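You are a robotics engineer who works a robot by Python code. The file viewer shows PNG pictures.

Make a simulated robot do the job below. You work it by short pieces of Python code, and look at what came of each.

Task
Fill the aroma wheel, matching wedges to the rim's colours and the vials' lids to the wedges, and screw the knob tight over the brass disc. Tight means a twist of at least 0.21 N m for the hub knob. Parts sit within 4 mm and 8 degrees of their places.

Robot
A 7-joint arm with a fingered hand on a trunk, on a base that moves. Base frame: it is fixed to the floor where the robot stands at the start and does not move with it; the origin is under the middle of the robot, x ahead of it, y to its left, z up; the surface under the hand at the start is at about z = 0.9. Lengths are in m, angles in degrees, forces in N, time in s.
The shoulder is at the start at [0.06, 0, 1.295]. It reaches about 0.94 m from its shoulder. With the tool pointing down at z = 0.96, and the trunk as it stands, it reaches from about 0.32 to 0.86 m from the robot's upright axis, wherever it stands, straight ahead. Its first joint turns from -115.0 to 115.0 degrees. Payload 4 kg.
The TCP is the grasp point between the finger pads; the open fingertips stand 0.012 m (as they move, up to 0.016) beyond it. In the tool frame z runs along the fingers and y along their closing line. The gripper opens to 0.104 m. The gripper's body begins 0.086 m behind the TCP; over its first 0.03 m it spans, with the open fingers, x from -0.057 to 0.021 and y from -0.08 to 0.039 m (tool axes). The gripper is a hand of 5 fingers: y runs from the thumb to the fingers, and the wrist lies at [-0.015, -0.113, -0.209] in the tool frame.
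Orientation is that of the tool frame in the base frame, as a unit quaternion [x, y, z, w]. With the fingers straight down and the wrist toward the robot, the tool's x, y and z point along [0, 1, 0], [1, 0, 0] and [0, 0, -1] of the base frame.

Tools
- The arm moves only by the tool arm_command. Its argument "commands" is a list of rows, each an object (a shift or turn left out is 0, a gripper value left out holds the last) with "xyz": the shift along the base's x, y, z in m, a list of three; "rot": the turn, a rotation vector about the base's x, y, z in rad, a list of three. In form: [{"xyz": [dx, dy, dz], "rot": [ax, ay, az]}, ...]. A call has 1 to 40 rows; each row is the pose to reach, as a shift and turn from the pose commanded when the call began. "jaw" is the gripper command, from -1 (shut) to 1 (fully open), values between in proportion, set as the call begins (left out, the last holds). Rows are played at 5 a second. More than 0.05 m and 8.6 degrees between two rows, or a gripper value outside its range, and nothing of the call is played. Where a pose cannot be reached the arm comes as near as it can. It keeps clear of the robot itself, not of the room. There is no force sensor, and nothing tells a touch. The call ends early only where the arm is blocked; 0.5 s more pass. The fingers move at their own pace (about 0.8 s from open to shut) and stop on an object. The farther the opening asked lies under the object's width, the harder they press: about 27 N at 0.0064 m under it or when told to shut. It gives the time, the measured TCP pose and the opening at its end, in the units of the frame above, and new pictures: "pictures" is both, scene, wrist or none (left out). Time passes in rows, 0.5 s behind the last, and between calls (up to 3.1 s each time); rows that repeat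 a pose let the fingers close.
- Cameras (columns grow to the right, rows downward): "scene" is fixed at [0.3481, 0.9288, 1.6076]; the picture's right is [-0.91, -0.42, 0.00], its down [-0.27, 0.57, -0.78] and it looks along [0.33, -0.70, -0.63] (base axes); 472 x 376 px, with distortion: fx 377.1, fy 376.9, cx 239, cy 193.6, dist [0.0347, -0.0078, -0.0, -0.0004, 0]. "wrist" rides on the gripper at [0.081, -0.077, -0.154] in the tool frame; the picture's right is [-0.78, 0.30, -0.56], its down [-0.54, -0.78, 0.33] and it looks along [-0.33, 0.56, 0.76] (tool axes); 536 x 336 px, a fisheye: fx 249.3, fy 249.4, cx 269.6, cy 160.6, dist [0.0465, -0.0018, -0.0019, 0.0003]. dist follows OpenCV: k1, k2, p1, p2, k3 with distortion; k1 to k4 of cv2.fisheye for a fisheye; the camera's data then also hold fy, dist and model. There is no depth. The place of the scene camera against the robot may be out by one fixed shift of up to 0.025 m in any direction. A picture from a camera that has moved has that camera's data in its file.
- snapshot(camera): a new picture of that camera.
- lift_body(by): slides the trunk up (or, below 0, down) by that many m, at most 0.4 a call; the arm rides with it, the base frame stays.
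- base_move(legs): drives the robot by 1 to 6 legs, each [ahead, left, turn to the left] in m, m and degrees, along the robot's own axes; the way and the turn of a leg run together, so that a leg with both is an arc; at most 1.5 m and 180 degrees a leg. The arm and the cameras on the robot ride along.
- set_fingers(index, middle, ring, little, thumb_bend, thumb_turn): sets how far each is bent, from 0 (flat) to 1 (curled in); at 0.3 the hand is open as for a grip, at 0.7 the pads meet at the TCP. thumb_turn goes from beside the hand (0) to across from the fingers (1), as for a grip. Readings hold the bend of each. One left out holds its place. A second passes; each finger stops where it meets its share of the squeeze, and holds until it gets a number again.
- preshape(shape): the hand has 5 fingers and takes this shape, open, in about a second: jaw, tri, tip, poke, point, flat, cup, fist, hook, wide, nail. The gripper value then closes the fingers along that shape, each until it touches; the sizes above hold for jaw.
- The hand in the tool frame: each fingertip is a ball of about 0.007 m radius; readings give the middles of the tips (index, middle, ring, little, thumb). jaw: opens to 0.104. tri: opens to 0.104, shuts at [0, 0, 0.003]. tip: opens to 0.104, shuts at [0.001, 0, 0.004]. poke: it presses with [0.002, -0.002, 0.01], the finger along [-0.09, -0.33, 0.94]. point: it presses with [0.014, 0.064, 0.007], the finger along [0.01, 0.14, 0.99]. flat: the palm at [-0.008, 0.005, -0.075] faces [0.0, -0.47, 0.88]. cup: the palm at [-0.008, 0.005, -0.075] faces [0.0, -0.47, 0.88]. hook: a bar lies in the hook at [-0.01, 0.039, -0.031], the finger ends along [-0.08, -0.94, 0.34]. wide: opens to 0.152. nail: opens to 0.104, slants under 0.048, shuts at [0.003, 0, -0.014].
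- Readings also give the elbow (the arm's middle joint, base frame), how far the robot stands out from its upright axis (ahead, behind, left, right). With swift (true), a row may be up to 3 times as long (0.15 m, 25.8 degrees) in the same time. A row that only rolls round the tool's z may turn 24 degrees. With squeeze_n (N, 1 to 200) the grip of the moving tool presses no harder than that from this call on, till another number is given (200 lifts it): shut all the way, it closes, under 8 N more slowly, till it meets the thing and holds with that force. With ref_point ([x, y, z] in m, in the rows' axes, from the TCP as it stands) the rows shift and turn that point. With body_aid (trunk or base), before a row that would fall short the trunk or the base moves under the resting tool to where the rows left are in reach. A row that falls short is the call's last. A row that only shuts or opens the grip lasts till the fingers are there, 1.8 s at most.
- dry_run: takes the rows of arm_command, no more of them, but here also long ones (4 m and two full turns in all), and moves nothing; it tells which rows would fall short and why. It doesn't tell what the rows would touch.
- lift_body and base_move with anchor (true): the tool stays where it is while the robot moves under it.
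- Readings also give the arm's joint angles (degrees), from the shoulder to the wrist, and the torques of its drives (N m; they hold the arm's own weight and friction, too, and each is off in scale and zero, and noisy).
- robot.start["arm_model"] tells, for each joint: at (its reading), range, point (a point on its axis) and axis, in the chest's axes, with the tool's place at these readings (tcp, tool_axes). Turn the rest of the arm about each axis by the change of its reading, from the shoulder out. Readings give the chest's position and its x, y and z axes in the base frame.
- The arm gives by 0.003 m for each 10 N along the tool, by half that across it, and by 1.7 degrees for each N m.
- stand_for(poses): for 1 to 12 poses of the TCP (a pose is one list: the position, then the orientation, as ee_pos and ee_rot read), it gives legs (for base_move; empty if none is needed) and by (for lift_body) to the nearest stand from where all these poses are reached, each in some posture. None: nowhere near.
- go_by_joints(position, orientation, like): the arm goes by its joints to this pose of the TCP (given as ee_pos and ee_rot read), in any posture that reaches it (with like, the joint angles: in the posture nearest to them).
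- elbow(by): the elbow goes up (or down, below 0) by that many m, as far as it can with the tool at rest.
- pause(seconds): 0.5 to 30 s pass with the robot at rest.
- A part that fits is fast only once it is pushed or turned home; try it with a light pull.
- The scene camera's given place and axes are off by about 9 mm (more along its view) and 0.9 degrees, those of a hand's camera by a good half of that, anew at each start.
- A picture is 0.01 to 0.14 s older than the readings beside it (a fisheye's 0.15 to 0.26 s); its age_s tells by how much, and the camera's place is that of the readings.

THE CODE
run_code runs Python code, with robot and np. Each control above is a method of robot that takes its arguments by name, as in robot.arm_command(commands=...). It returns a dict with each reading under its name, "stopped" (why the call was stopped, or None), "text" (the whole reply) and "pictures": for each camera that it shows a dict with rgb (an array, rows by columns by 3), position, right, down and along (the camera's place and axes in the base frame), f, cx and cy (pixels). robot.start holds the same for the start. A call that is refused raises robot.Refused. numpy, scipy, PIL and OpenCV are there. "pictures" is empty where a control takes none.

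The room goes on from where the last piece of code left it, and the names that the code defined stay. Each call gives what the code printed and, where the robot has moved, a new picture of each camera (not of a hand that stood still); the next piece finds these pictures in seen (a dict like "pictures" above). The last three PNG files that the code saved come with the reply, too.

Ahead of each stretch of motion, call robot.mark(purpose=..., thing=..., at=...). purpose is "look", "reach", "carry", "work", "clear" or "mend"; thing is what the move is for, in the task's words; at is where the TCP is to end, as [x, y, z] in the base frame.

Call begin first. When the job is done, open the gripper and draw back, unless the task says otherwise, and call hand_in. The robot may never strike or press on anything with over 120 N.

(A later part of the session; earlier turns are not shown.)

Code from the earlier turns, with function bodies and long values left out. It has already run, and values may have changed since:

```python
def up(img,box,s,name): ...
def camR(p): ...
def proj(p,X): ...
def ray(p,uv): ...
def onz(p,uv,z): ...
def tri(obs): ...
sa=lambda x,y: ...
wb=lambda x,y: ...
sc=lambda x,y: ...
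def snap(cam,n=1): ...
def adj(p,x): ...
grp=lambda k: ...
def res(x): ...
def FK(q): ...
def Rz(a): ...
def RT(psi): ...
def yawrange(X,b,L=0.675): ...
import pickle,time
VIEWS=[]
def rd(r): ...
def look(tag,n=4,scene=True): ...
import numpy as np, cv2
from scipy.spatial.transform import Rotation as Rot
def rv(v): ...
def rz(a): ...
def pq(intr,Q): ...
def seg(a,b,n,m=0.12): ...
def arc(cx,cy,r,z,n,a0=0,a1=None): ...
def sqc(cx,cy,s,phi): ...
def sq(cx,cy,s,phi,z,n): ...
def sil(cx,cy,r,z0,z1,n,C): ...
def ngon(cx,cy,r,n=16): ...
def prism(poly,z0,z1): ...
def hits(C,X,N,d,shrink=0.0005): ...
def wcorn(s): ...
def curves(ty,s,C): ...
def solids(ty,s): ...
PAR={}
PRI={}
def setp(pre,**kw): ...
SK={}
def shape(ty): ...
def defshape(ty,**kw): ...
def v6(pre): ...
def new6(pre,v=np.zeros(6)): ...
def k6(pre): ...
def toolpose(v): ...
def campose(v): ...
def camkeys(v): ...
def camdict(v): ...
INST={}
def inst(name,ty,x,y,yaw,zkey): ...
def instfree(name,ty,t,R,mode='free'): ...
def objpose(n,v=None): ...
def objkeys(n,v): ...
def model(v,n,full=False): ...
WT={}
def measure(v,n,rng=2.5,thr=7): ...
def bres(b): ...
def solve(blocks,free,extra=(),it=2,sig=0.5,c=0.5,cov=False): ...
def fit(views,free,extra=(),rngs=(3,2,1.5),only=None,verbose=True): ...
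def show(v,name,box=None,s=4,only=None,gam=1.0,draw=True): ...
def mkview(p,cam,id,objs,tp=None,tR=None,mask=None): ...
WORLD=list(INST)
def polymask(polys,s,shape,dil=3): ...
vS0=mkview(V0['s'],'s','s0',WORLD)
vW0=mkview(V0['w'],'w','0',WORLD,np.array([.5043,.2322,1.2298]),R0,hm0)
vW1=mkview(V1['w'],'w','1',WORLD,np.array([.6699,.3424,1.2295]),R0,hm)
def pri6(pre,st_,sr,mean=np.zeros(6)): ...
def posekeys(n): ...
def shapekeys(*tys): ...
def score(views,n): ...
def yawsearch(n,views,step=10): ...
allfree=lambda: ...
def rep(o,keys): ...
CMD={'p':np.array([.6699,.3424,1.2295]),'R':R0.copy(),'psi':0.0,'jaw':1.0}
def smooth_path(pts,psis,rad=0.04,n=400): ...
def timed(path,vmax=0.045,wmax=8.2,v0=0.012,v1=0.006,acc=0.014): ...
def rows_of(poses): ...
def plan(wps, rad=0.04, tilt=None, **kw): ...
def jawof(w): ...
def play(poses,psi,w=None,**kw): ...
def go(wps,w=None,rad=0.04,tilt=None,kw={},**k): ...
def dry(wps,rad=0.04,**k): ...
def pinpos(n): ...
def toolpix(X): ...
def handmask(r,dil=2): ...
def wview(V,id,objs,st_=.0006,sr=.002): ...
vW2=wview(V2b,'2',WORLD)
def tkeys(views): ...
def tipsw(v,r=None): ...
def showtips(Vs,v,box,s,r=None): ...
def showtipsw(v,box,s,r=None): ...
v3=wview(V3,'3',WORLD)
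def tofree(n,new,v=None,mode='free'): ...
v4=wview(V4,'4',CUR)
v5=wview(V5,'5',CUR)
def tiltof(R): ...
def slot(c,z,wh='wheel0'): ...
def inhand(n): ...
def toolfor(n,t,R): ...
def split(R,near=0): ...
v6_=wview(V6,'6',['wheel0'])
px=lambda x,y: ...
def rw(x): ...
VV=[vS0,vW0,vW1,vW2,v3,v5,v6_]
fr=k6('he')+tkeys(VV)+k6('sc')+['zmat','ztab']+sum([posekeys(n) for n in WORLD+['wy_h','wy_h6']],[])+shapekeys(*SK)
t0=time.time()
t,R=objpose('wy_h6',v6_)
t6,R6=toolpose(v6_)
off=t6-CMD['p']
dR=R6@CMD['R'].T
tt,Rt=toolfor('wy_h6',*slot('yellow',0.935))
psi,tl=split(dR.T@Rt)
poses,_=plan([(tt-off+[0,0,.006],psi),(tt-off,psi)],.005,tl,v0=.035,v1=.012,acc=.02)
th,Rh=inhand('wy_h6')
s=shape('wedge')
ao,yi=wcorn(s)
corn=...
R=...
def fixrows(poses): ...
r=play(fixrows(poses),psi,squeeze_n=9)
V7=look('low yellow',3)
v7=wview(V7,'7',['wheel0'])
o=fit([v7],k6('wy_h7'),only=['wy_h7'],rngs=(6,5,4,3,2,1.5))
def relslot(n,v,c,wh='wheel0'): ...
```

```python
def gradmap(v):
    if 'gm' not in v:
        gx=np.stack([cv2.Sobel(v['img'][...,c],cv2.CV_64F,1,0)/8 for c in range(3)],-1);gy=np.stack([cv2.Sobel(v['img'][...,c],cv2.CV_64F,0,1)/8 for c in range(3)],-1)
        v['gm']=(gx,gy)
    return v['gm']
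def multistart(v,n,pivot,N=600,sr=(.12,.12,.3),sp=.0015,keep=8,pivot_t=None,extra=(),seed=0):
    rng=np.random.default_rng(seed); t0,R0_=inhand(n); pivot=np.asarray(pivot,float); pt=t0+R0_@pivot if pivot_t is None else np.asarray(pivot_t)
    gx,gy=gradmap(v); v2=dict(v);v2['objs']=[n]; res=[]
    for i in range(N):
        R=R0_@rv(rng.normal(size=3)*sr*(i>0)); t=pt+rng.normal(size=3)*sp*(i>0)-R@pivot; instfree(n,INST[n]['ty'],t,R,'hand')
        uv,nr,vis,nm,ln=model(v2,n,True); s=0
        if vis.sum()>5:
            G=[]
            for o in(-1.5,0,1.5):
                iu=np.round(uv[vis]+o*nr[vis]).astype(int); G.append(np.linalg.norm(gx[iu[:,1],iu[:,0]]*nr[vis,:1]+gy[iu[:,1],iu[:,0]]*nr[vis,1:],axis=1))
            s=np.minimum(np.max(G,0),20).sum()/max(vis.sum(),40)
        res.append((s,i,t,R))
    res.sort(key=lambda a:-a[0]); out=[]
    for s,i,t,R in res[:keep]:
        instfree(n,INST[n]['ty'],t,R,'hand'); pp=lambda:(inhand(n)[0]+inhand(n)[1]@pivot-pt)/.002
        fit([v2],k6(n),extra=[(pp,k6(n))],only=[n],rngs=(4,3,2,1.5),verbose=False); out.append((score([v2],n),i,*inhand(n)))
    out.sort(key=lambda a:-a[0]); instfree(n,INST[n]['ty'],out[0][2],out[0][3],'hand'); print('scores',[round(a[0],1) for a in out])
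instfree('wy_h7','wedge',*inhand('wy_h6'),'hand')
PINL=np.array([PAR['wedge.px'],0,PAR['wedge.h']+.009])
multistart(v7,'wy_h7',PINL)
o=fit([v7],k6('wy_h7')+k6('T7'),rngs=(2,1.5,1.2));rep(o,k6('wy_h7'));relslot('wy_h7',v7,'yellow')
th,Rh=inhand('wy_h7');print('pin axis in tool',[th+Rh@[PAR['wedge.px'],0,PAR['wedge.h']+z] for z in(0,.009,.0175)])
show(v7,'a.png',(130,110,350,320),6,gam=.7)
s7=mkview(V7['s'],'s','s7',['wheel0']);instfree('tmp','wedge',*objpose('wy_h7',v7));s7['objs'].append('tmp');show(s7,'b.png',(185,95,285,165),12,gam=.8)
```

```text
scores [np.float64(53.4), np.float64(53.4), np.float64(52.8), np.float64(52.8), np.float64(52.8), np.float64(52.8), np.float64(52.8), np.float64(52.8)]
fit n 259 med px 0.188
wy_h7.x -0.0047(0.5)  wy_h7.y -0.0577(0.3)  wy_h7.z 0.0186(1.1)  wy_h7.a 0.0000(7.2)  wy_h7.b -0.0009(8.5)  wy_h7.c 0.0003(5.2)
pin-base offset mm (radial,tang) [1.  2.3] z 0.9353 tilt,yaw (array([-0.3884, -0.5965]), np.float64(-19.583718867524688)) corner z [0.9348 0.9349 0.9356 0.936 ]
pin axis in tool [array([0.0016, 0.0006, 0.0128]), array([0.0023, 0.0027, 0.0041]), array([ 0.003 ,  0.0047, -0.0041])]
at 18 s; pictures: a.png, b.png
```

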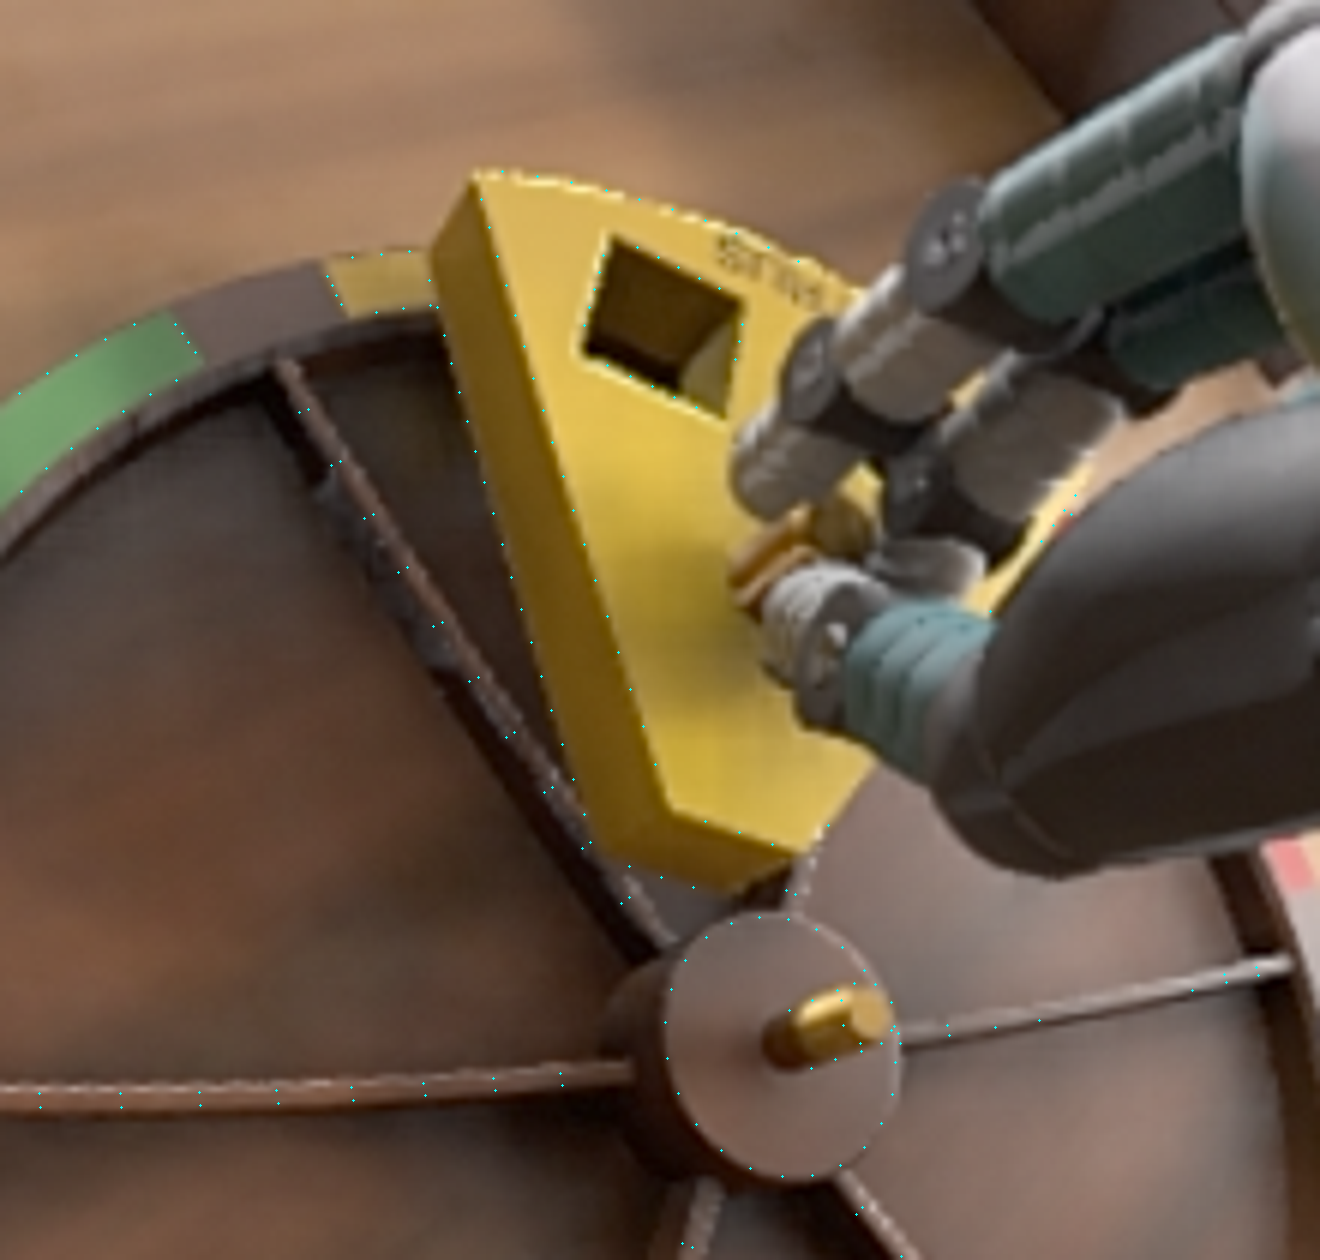

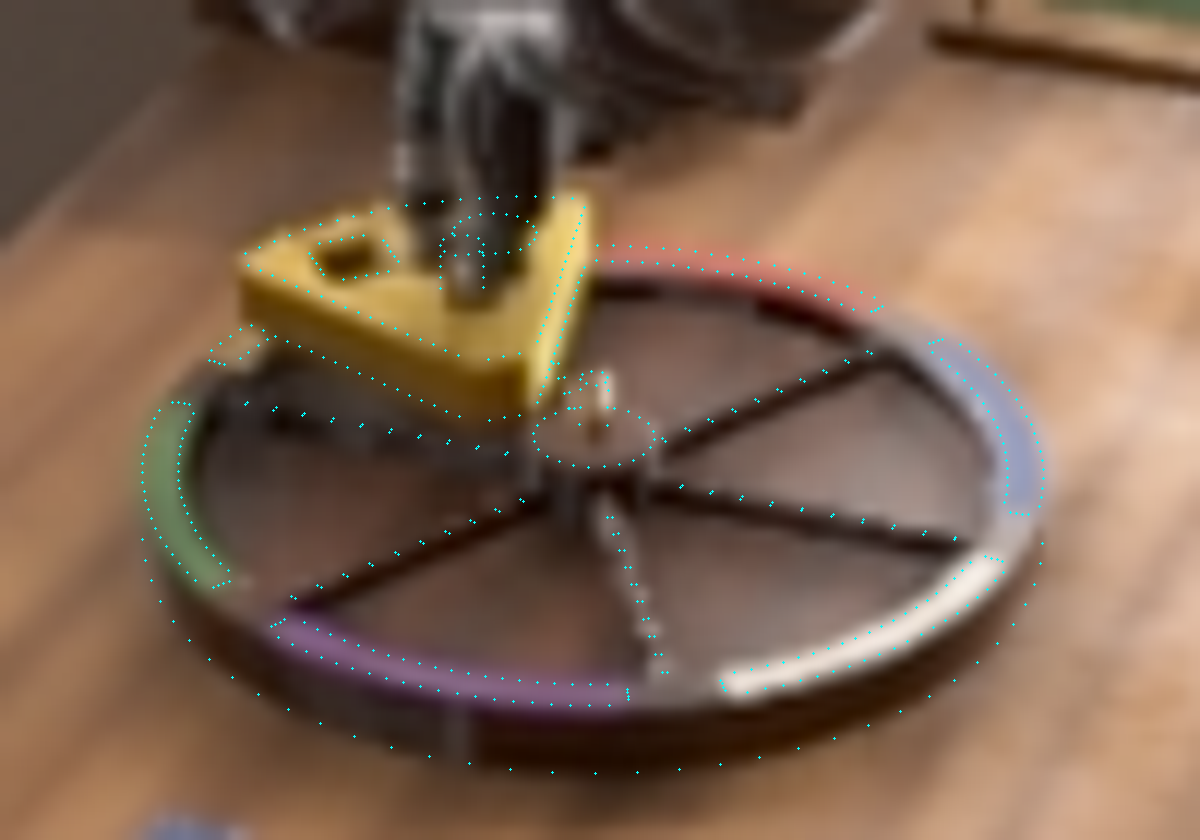

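```python
def corr(v):
    t,R=toolpose(v); return t-CMD['p'],R@CMD['R'].T
def goto_obj(n,v,t,R,via=None,w=None,kw={},**k):
    off,dR=corr(v); tt,Rt=toolfor(n,t,R); psi,tl=split(dR.T@Rt,CMD['psi'])
    wps=[(tt-off+np.array(d),psi) for d in (via or [])]+[(tt-off,psi)]
    poses,_=plan(wps,.004,tl,**k); return play(fixrows(poses),psi,w,**kw)
r=goto_obj('wy_h7',v7,*slot('yellow',0.930),via=[[0,0,.005]],v0=.035,v1=.012,acc=.02);print(r['fingertips'],r['joint angles'])
V8=look('rim yellow',3)
v8=wview(V8,'8',['wheel0']);instfree('wy_h8','wedge',*inhand('wy_h7'),'hand');v8['objs'].append('wy_h8')
o=fit([v8],k6('T8'),only=['wheel0'],rngs=(4,2,1.2));print(v6('T8'))
multistart(v8,'wy_h8',PINL,N=300)
o=fit([v8],k6('wy_h8')+k6('T8'),rngs=(2,1.5,1.2));rep(o,k6('wy_h8'));relslot('wy_h8',v8,'yellow')
show(v8,'a.png',(130,110,350,320),6,gam=.7)
```

```text
t 20.1 rows 4 cmd [ 0.8875 -0.1116  0.9612] psi -29.7 err mm [-2.2 -1.1  0.8] deg [ 0.12  0.41 -0.05] w 0.0 stopped None
[[0.0109, 0.0114, 0.0054], [-0.0091, -0.0007, 0.0018], [-0.0245, -0.0037, -0.0649], [-0.0368, -0.0058, -0.0705], [-0.0007, -0.0061, 0.0011]] [22.9, 69.2, 6.6, 75.1, -152.9, 17.3, 158.2]
fit n 201 med px 0.232
[-0.0002  0.0001  0.0007  0.0003 -0.0006 -0.0001]
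scores [np.float64(49.4), np.float64(49.4), np.float64(49.4), np.float64(49.4), np.float64(49.4), np.float64(49.4), np.float64(49.4), np.float64(49.4)]
fit n 270 med px 0.181
wy_h8.x -0.0084(0.7)  wy_h8.y -0.0577(0.5)  wy_h8.z 0.0181(1.7)  wy_h8.a -0.0016(8.8)  wy_h8.b 0.0028(14.6)  wy_h8.c -0.0012(7.0)
pin-base offset mm (radial,tang) [-1.7 -1.1] z 0.93 tilt,yaw (array([1.3302, 0.7938]), np.float64(3.6285993239498615)) corner z [0.9306 0.9302 0.9308 0.9281]
at 20 s; pictures: scene, wrist, a.png
```

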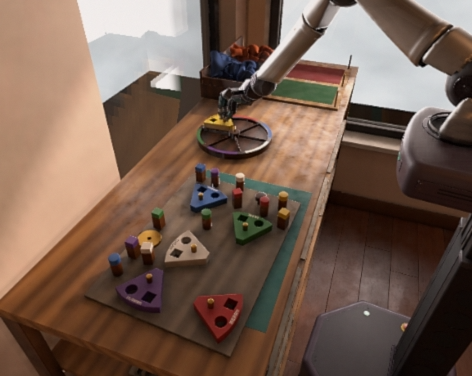

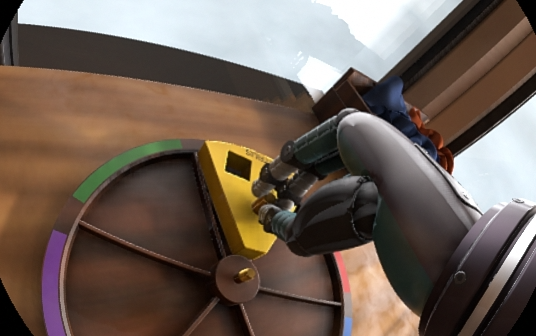

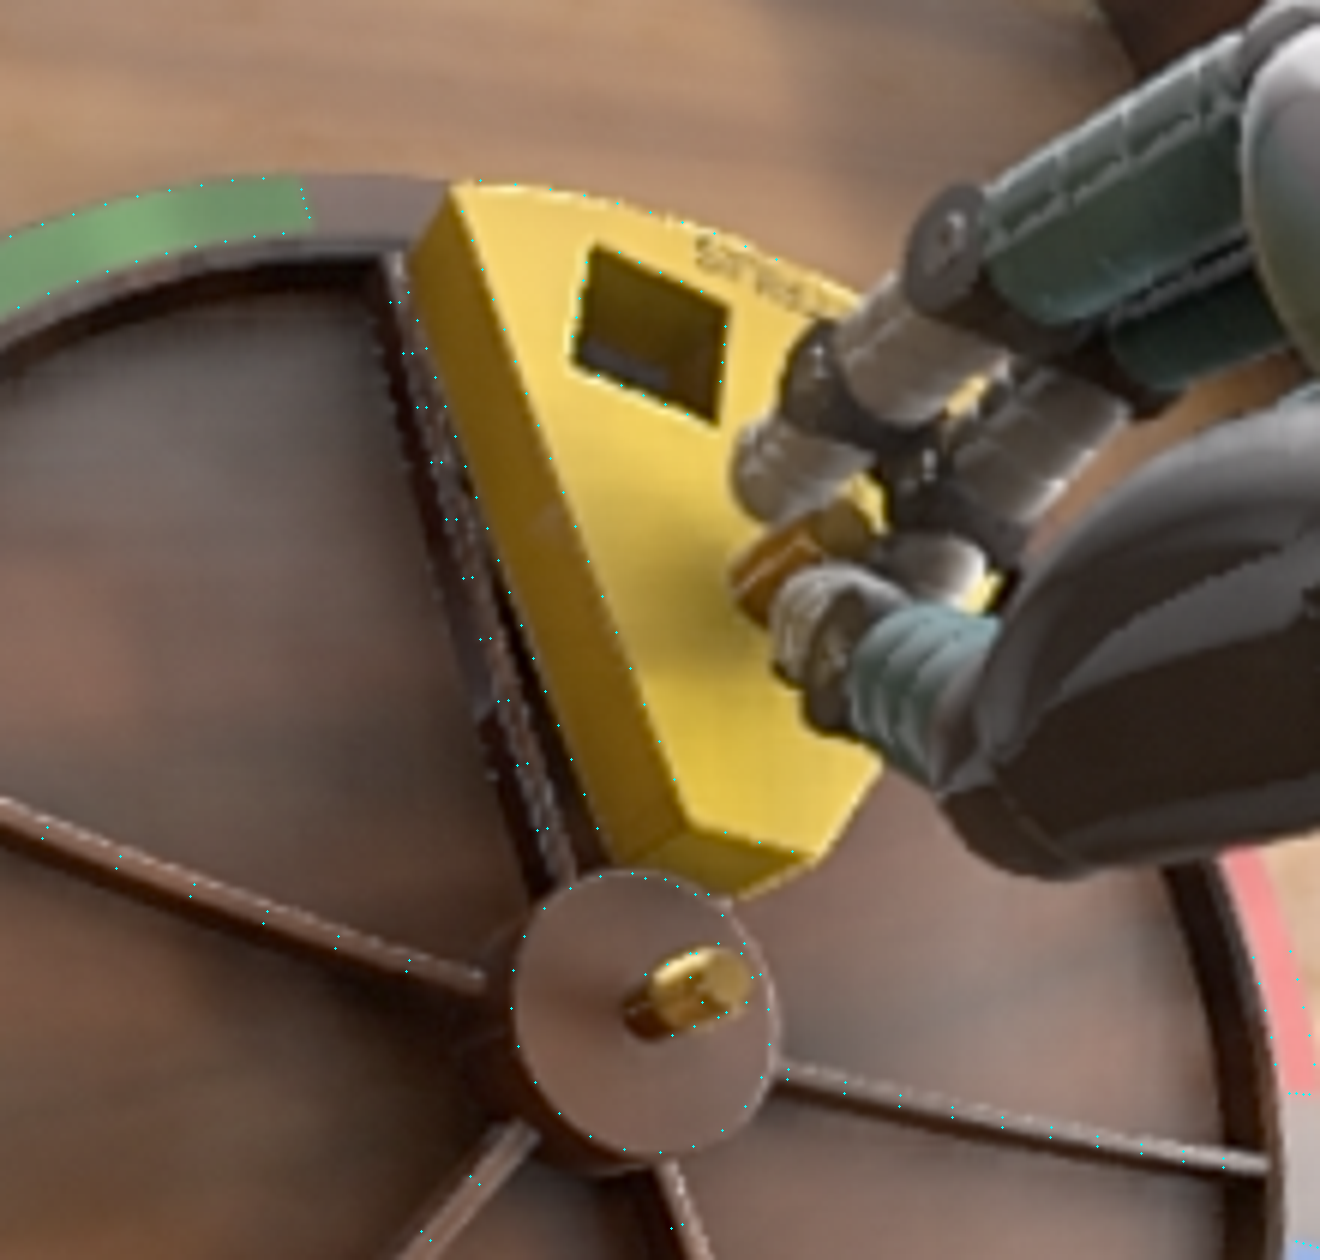

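```python
r=goto_obj('wy_h8',v8,*slot('yellow',0.9135),via=[[0,0,.0145]],v0=.018,v1=.005,acc=.001);print(r['fingertips'],r['joint angles'])
V9=look('in yellow',3)
v9=wview(V9,'9',['wheel0']);instfree('wy_h9','wedge',*inhand('wy_h8'),'hand');v9['objs'].append('wy_h9')
o=fit([v9],k6('T9'),only=['wheel0'],rngs=(4,2,1.2));print(v6('T9'))
multistart(v9,'wy_h9',PINL,N=200,sr=(.06,.06,.1))
o=fit([v9],k6('wy_h9')+k6('T9'),rngs=(2,1.5,1.2));rep(o,k6('wy_h9'));relslot('wy_h9',v9,'yellow');print(corr(v9)[0])
show(v9,'a.png',(130,110,350,320),6,gam=.7)
```

```text
t 21.5 rows 5 cmd [ 0.8895 -0.1102  0.9447] psi -33.1 err mm [-2.  -1.2  8.1] deg [-0.35 -0.15 -0.01] w 0.0 stopped None
time: 21.5
ee_pos: [0.8875, -0.1114, 0.9528]
ee_rot: [0.871, 0.472, 0.087, 0.103]
gripper_width: 0.0
shape: tri
bend: [0.66, 0.73, 1.0, 1.0, 0.69, 1.0]
fingertips: [[0.0098, 0.0102, 0.0049], [-0.0085, -0.0026, 0.0017], [-0.0245, -0.0037, -0.0649], [-0.0368, -0.0058, -0.0705], [-0.0025, -0.0072, 0.0025]]
joint angles: [23.1, 71.5, 10.0, 73.9, -141.9, 22.9, 146.8]
joint torques: [0.55, -18.46, 1.09, -4.31, -0.13, 0.14, -0.04]
elbow: [0.5303, -0.0208, 1.4079]
joints allow a turn about the tool's z of: [100.0, -110.0]
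trunk travel left (down, up): [-0.875, 0.115]
robot x, y, heading: [0.1661, 0.1099, 0.3]
stands out: [0.752, 0.276, 0.276, 0.278]
chest position: [0.1664, 0.1097, 1.2946]
chest axes: [[1.0, 0.0002, -0.0005], [-0.0002, 1.0, -0.0004], [0.0005, 0.0004, 1.0]]
[[0.0098, 0.0102, 0.0049], [-0.0085, -0.0026, 0.0017], [-0.0245, -0.0037, -0.0649], [-0.0368, -0.0058, -0.0705], [-0.0025, -0.0072, 0.0025]] [23.1, 71.5, 10.0, 73.9, -141.9, 22.9, 146.8]
fit n 198 med px 0.178
[ 0.0003  0.0016  0.0004  0.0019 -0.0001 -0.0003]
scores [np.float64(45.4), np.float64(45.4), np.float64(45.4), np.float64(45.4), np.float64(45.4), np.float64(45.3), np.float64(45.1), np.float64(45.1)]
fit n 253 med px 0.159
wy_h9.x -0.0095(0.8)  wy_h9.y -0.0559(0.7)  wy_h9.z 0.0254(2.1)  wy_h9.a -0.0028(11.9)  wy_h9.b 0.0027(15.8)  wy_h9.c -0.0014(8.4)
pin-base offset mm (radial,tang) [2.6 1.1] z 0.9205 tilt,yaw (array([ 0.6077, -7.3356]), np.float64(1.2506470960884597)) corner z [0.916  0.9159 0.9266 0.9257]
[-0.0024  0.0003  0.0082]
at 22 s; pictures: scene, wrist, a.png
```

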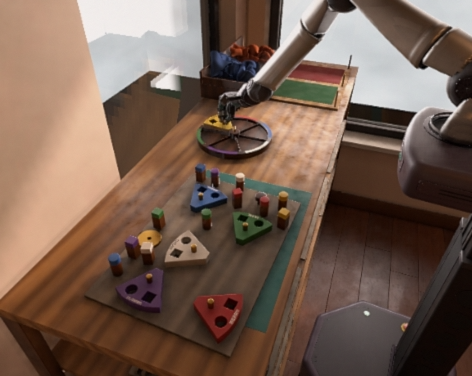

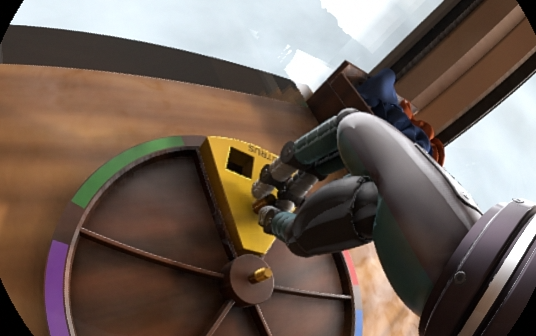

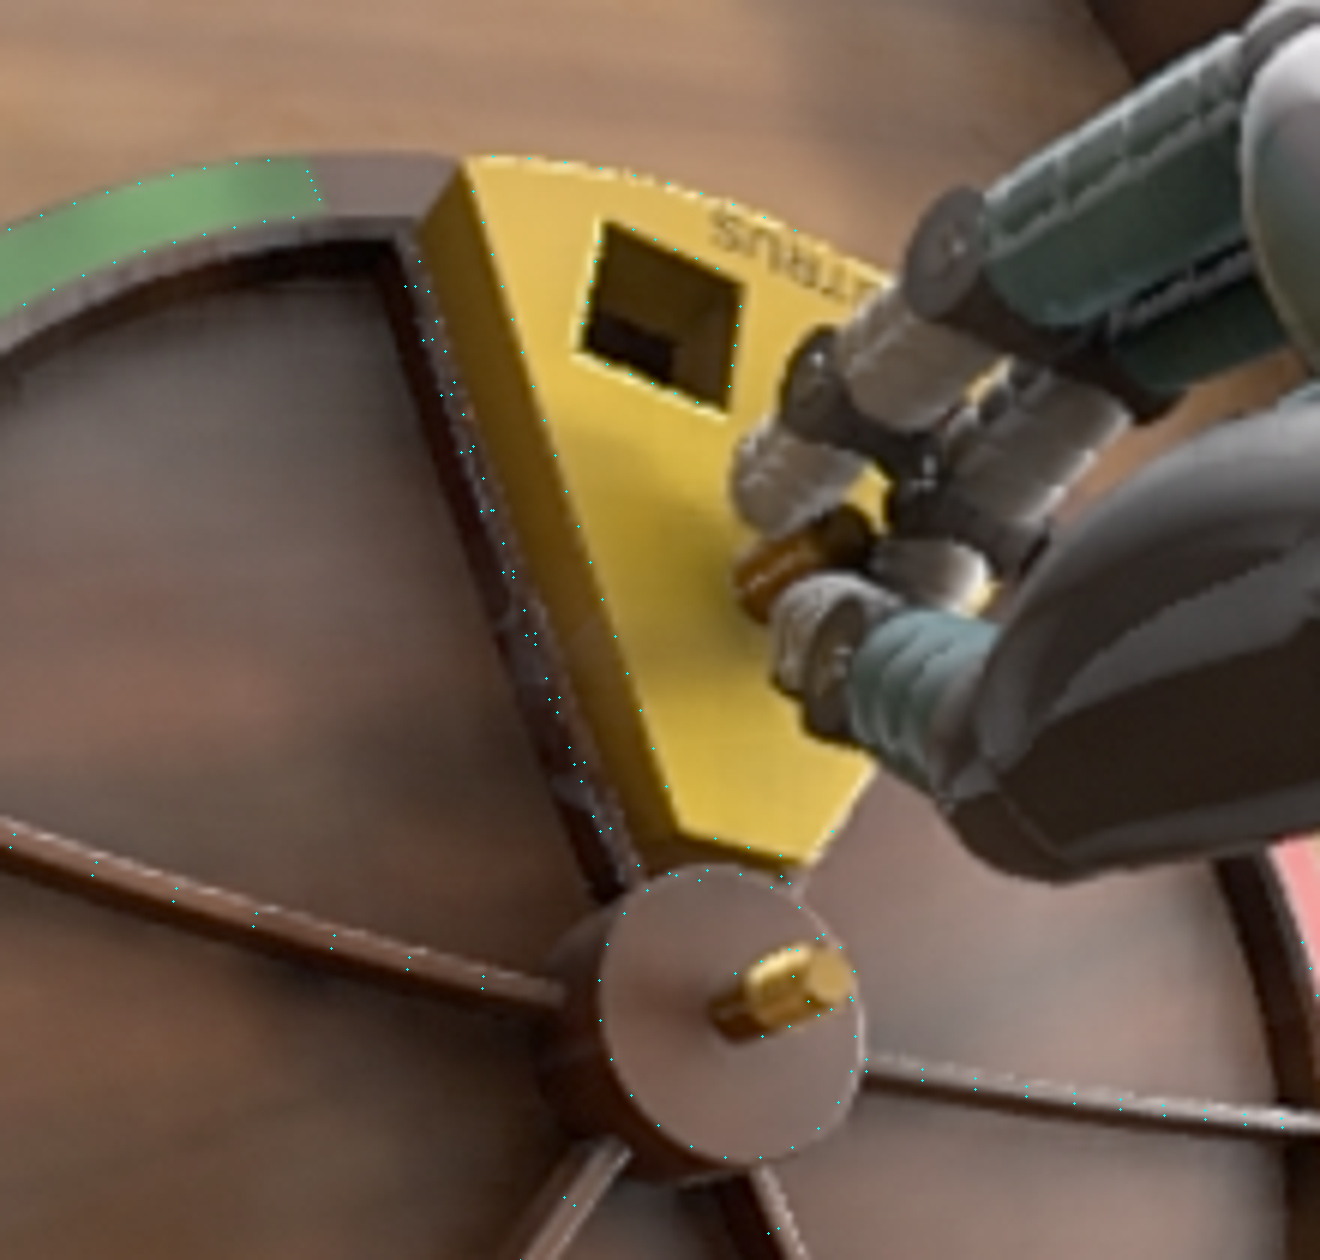

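```python
ts,Rs=slot('yellow',0); robot.mark(purpose='mend',thing='yellow wedge',at=[0.886,-0.11,0.948])
p0=CMD['p'].copy(); d=Rs@[-.0025,-.0008,0]; Rn=rz(np.radians(-1))@CMD['R']
poses=[(p0+[0,0,.008],CMD['R']),(p0+d+[0,0,.008],Rn),(p0+d+[0,0,.005],Rn),(p0+d+[0,0,.0025],Rn)]
r=play(poses,CMD['psi']-1);print(r['fingertips'],r['joint torques'])
def wedgecheck(tag,prev,c,objs=['wheel0'],N=150,sr=(.06,.06,.1),pic=True):
    V=look(tag,3); id=str(len(VIEWS)); v=wview(V,id,objs); n='wh'+id; instfree(n,'wedge',*inhand(prev),'hand'); v['objs'].append(n)
    fit([v],k6('T'+id),only=objs,rngs=(4,2,1.2),verbose=False)
    multistart(v,n,PINL,N=N,sr=sr,keep=4)
    o=fit([v],k6(n)+k6('T'+id),rngs=(2,1.5,1.2)); relslot(n,v,c); print('tool-cmd',corr(v)[0],'T',v6('T'+id))
    if pic: show(v,'a.png',(130,110,350,320),6,gam=.7)
    v['V']=V; return v,n
v10,n10=wedgecheck('in yellow 2','wy_h9','yellow')
```

```text
t 22.9 rows 4 cmd [ 0.8869 -0.1099  0.9472] psi -34.1 err mm [-0.7 -1.1  3. ] deg [-0.19 -0.04  0.07] w 0.0 stopped None
[[0.011, 0.01, 0.0066], [-0.0102, -0.0007, 0.0029], [-0.0245, -0.0037, -0.0649], [-0.0368, -0.0058, -0.0705], [-0.0016, -0.0047, 0.0021]] [0.56, -21.47, 0.38, -4.16, -0.07, 0.55, -0.09]
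scores [np.float64(43.3), np.float64(42.8), np.float64(42.8), np.float64(42.7)]
fit n 271 med px 0.181
pin-base offset mm (radial,tang) [-0.4  0.2] z 0.9203 tilt,yaw (array([-2.2455, -2.8983]), np.float64(0.5939942356947503)) corner z [0.9182 0.9189 0.9204 0.9248]
tool-cmd [-0.0003  0.0002  0.004 ] T [ 0.0008  0.0011  0.0006  0.0007  0.0005 -0.0007]
at 23 s; pictures: scene, wrist, a.png
```

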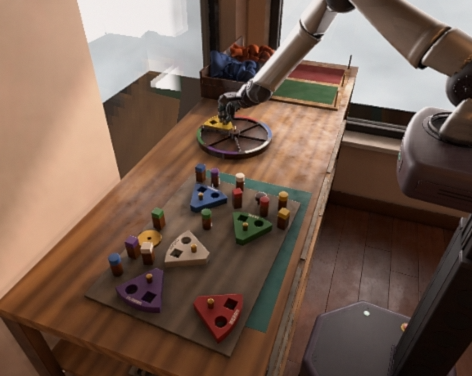

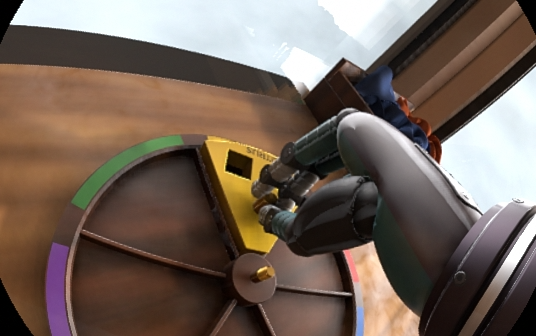

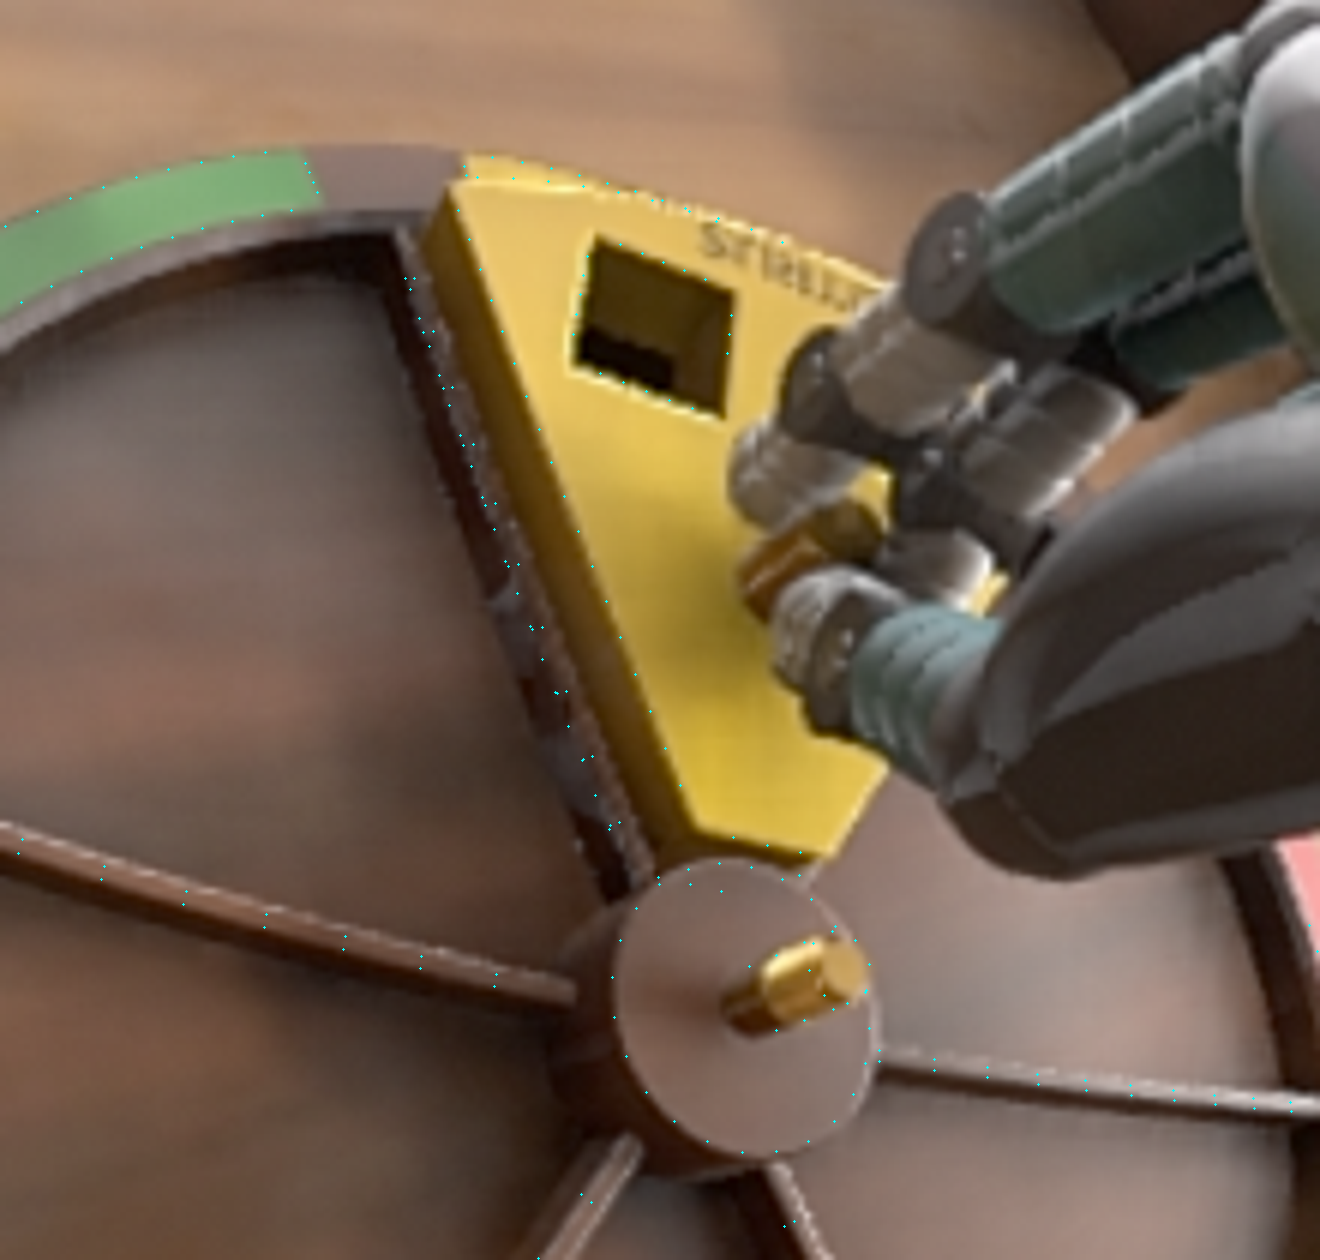

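```python
src2=open('ba.py').read()
i0=src2.index('def model(v,n,full=False):');i1=src2.index('WT={}')
msrc=src2[i0:i1].replace("if ty2=='wheel' and m!=n: continue","""if ty2=='wheel' and m!=n:
            s2=shape('wheel'); Cl=R2.T@(C-t2); Wl=(W-t2)@R2
            vis&=~((Wl[:,2]<s2['sh']+.002)&(np.hypot(Wl[:,0],Wl[:,1])<s2['Ro'])&(ty=='wedge'))
            for N,d in solids(ty2,s2)[1:]: vis&=~hits(Cl,Wl,N,d,-0.0005)
            continue""")
exec(msrc)
for v,n in((v9,'wy_h9'),(v10,n10)):
    o=fit([v],k6(n)+k6('T'+v['id']),rngs=(2,1.5,1.2)); relslot(n,v,'yellow');rep(o,k6(n))
show(v10,'a.png',(180,120,310,290),8,gam=.6)
s10=mkview(v10['V']['s'],'s','s10',['wheel0']);instfree('tmp','wedge',*objpose(n10,v10));s10['objs'].append('tmp');show(s10,'b.png',(190,100,260,150),18,gam=.8)
```

```text
fit n 240 med px 0.157
pin-base offset mm (radial,tang) [2.2 1.2] z 0.9209 tilt,yaw (array([ 0.4333, -7.1212]), np.float64(1.118108610350364)) corner z [0.9165 0.9164 0.9267 0.9261]
wy_h9.x -0.0093(0.9)  wy_h9.y -0.0561(0.8)  wy_h9.z 0.0247(2.3)  wy_h9.a 0.0004(13.7)  wy_h9.b -0.0011(16.2)  wy_h9.c 0.0005(9.2)
fit n 254 med px 0.161
pin-base offset mm (radial,tang) [ 1.4 -1. ] z 0.9188 tilt,yaw (array([-2.8383, -4.5885]), np.float64(1.309129130029681)) corner z [0.9155 0.9165 0.9195 0.9251]
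wh12.x -0.0124(1.0)  wh12.y -0.0555(0.9)  wh12.z 0.0225(2.6)  wh12.a -0.0181(14.5)  wh12.b -0.0134(18.8)  wh12.c -0.0057(9.6)
at 23 s; pictures: a.png, b.png
```

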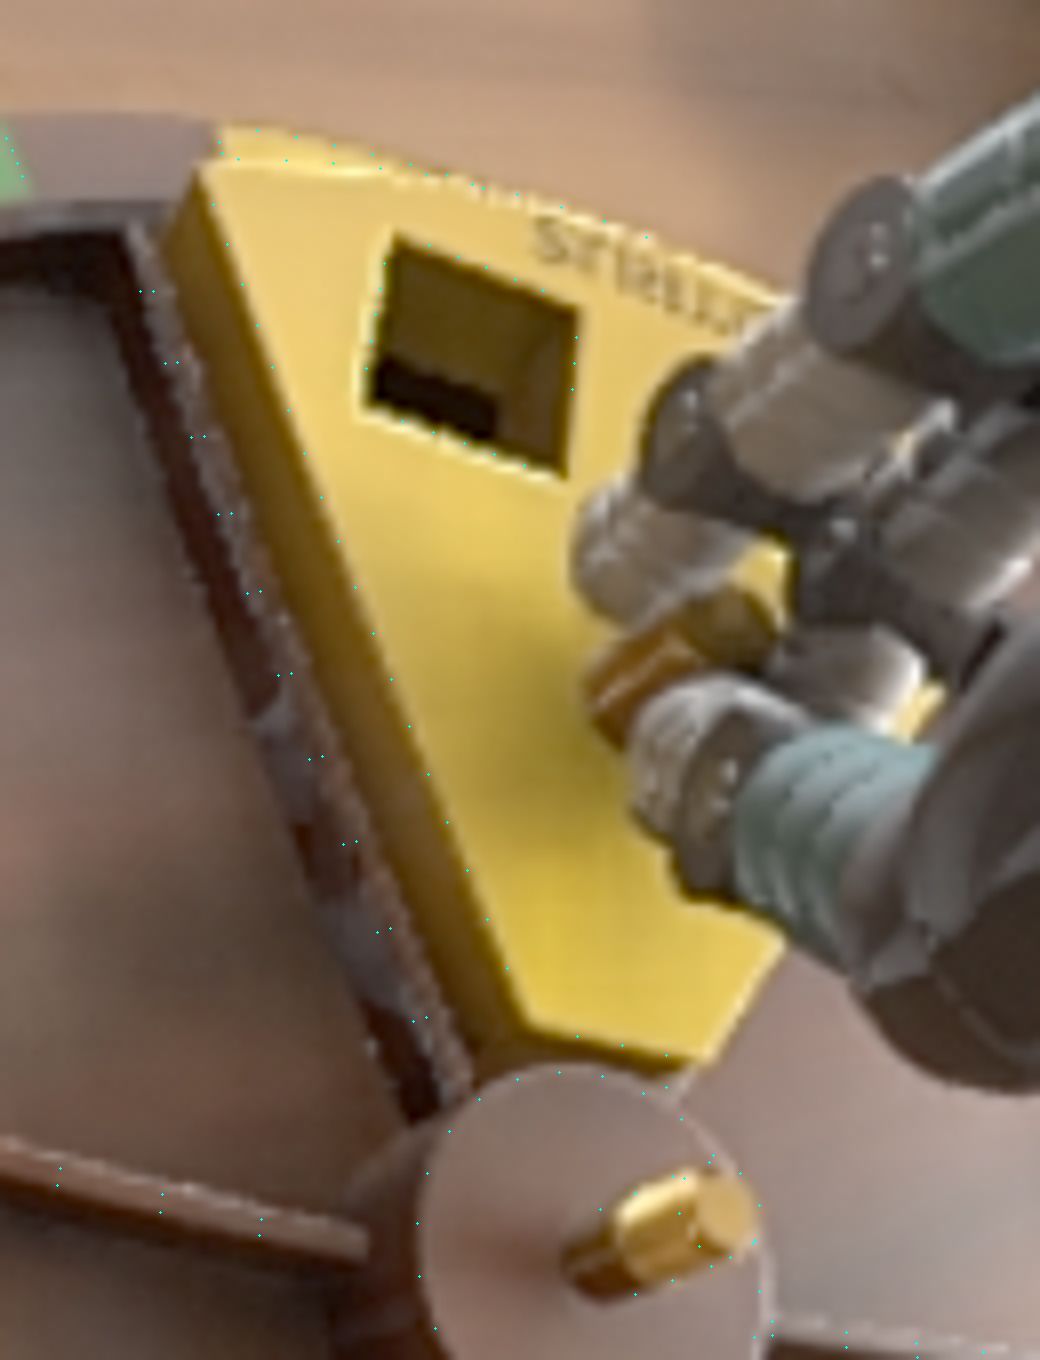

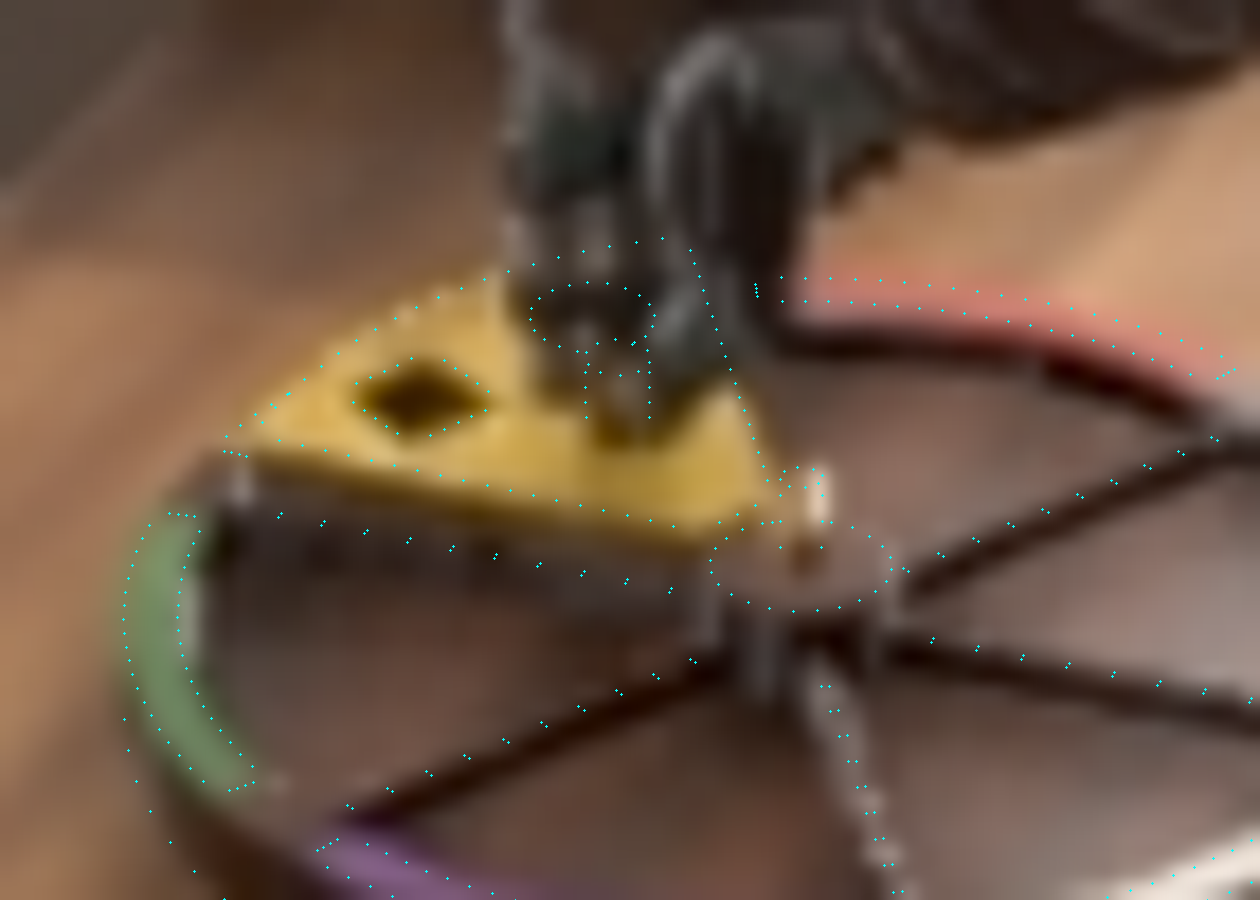

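```python
p0=CMD['p'].copy(); d=Rs@[0,.0018,0]
r=play([(p0+d*.6+[0,0,.002],CMD['R']),(p0+d+[0,0,.001],CMD['R']),(p0+d+[0,0,-.0005],CMD['R'])],CMD['psi']);print(r['fingertips'],r['joint torques'])
v11,n11=wedgecheck('in yellow 3',n10,'yellow')
```

```text
t 23.9 rows 3 cmd [ 0.8876 -0.1082  0.9467] psi -34.1 err mm [-2.2 -2.8  1.6] deg [-0.27  0.15 -0.21] w 0.0 stopped None
[[0.011, 0.01, 0.0066], [-0.0102, -0.0007, 0.0029], [-0.0245, -0.0037, -0.0649], [-0.0368, -0.0058, -0.0705], [-0.0018, -0.0063, 0.0005]] [-0.76, -22.08, 2.37, -4.87, -0.33, 0.04, 0.02]
scores [np.float64(37.2), np.float64(33.9), np.float64(33.9), np.float64(33.9)]
fit n 259 med px 0.187
pin-base offset mm (radial,tang) [-0.5 -0.2] z 0.9166 tilt,yaw (array([-1.6574, -1.2328]), np.float64(0.46193023046115456)) corner z [0.9156 0.9161 0.9159 0.9191]
tool-cmd [-0.0014 -0.001   0.0025] T [ 0.0008  0.0014  0.0009  0.0011  0.0011 -0.0007]
at 24 s; pictures: scene, wrist, a.png
```

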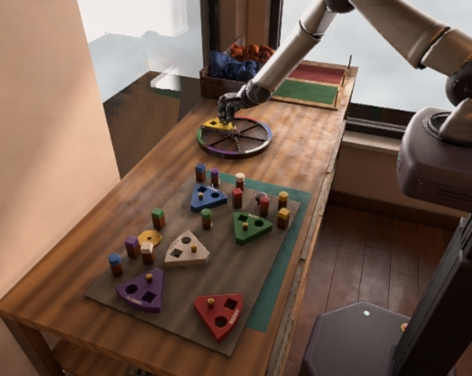

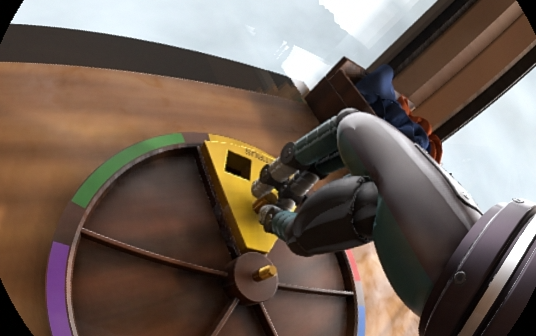

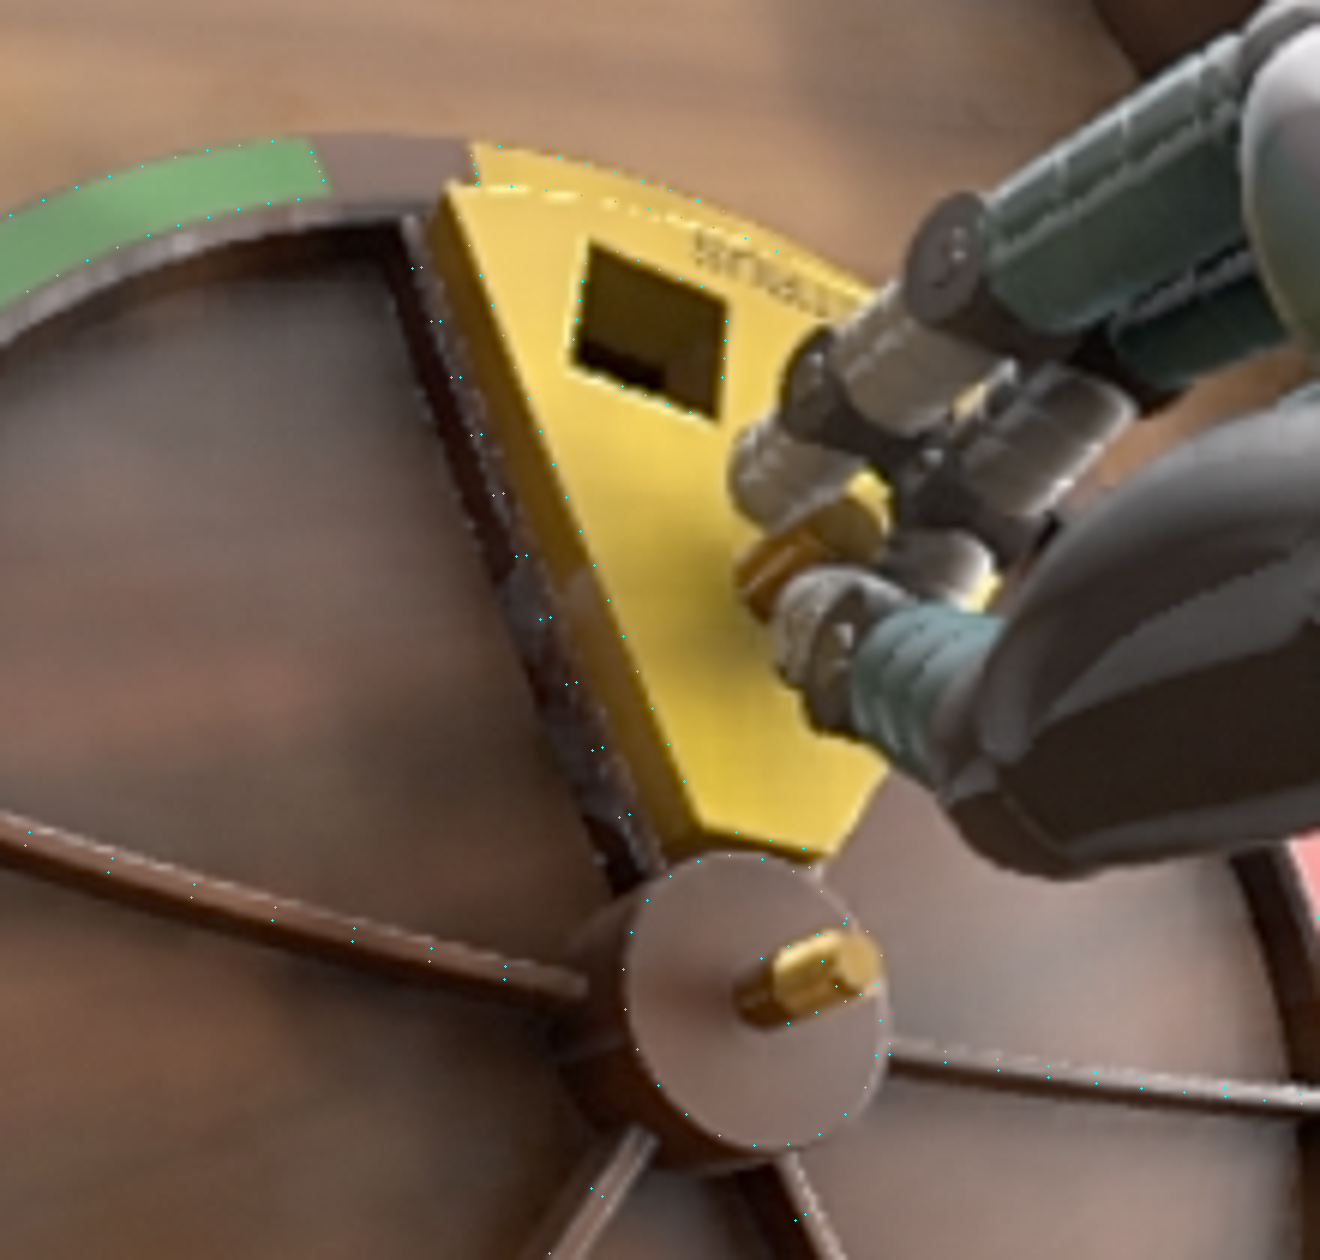

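```python
robot.mark(purpose='clear',thing='yellow wedge',at=[0.86,-0.07,1.02])
p0=CMD['p'].copy()
poses,psi=plan([(p0+[0,0,.04],CMD['psi']),(np.array([.855,-.06,1.02]),-40)],.02,v0=.004,acc=.014,v1=.02)
r=play(fixrows(poses),psi,w=0.022)
r=robot.preshape(shape='tip');rd(r);print(r['fingertips'],r['joint angles'])
V12=look('after yellow',4)
up(V12['w']['img'].astype(np.uint8),(0,0,536,336),2.8,'b.png')
```

```text
t 25.9 rows 5 cmd [ 0.855 -0.06   1.02 ] psi -40.0 err mm [-2.7 -1.4  0.6] deg [-0.1   0.21 -0.1 ] w 0.0216 stopped None
t 26.8 pos [0.8521, -0.0614, 1.0208] rot [0.907, 0.422, -0.002, 0.001] w 0.0977 stopped None
[[0.0004, 0.0578, 0.0023], [-0.0088, -0.0035, -0.0422], [-0.0252, -0.0074, -0.0563], [-0.0363, -0.0081, -0.0623], [0.0006, -0.0591, 0.0029]] [-19.0, 72.3, -54.1, 78.0, -110.3, -24.4, 168.2]
at 27 s; pictures: scene, wrist, b.png
```

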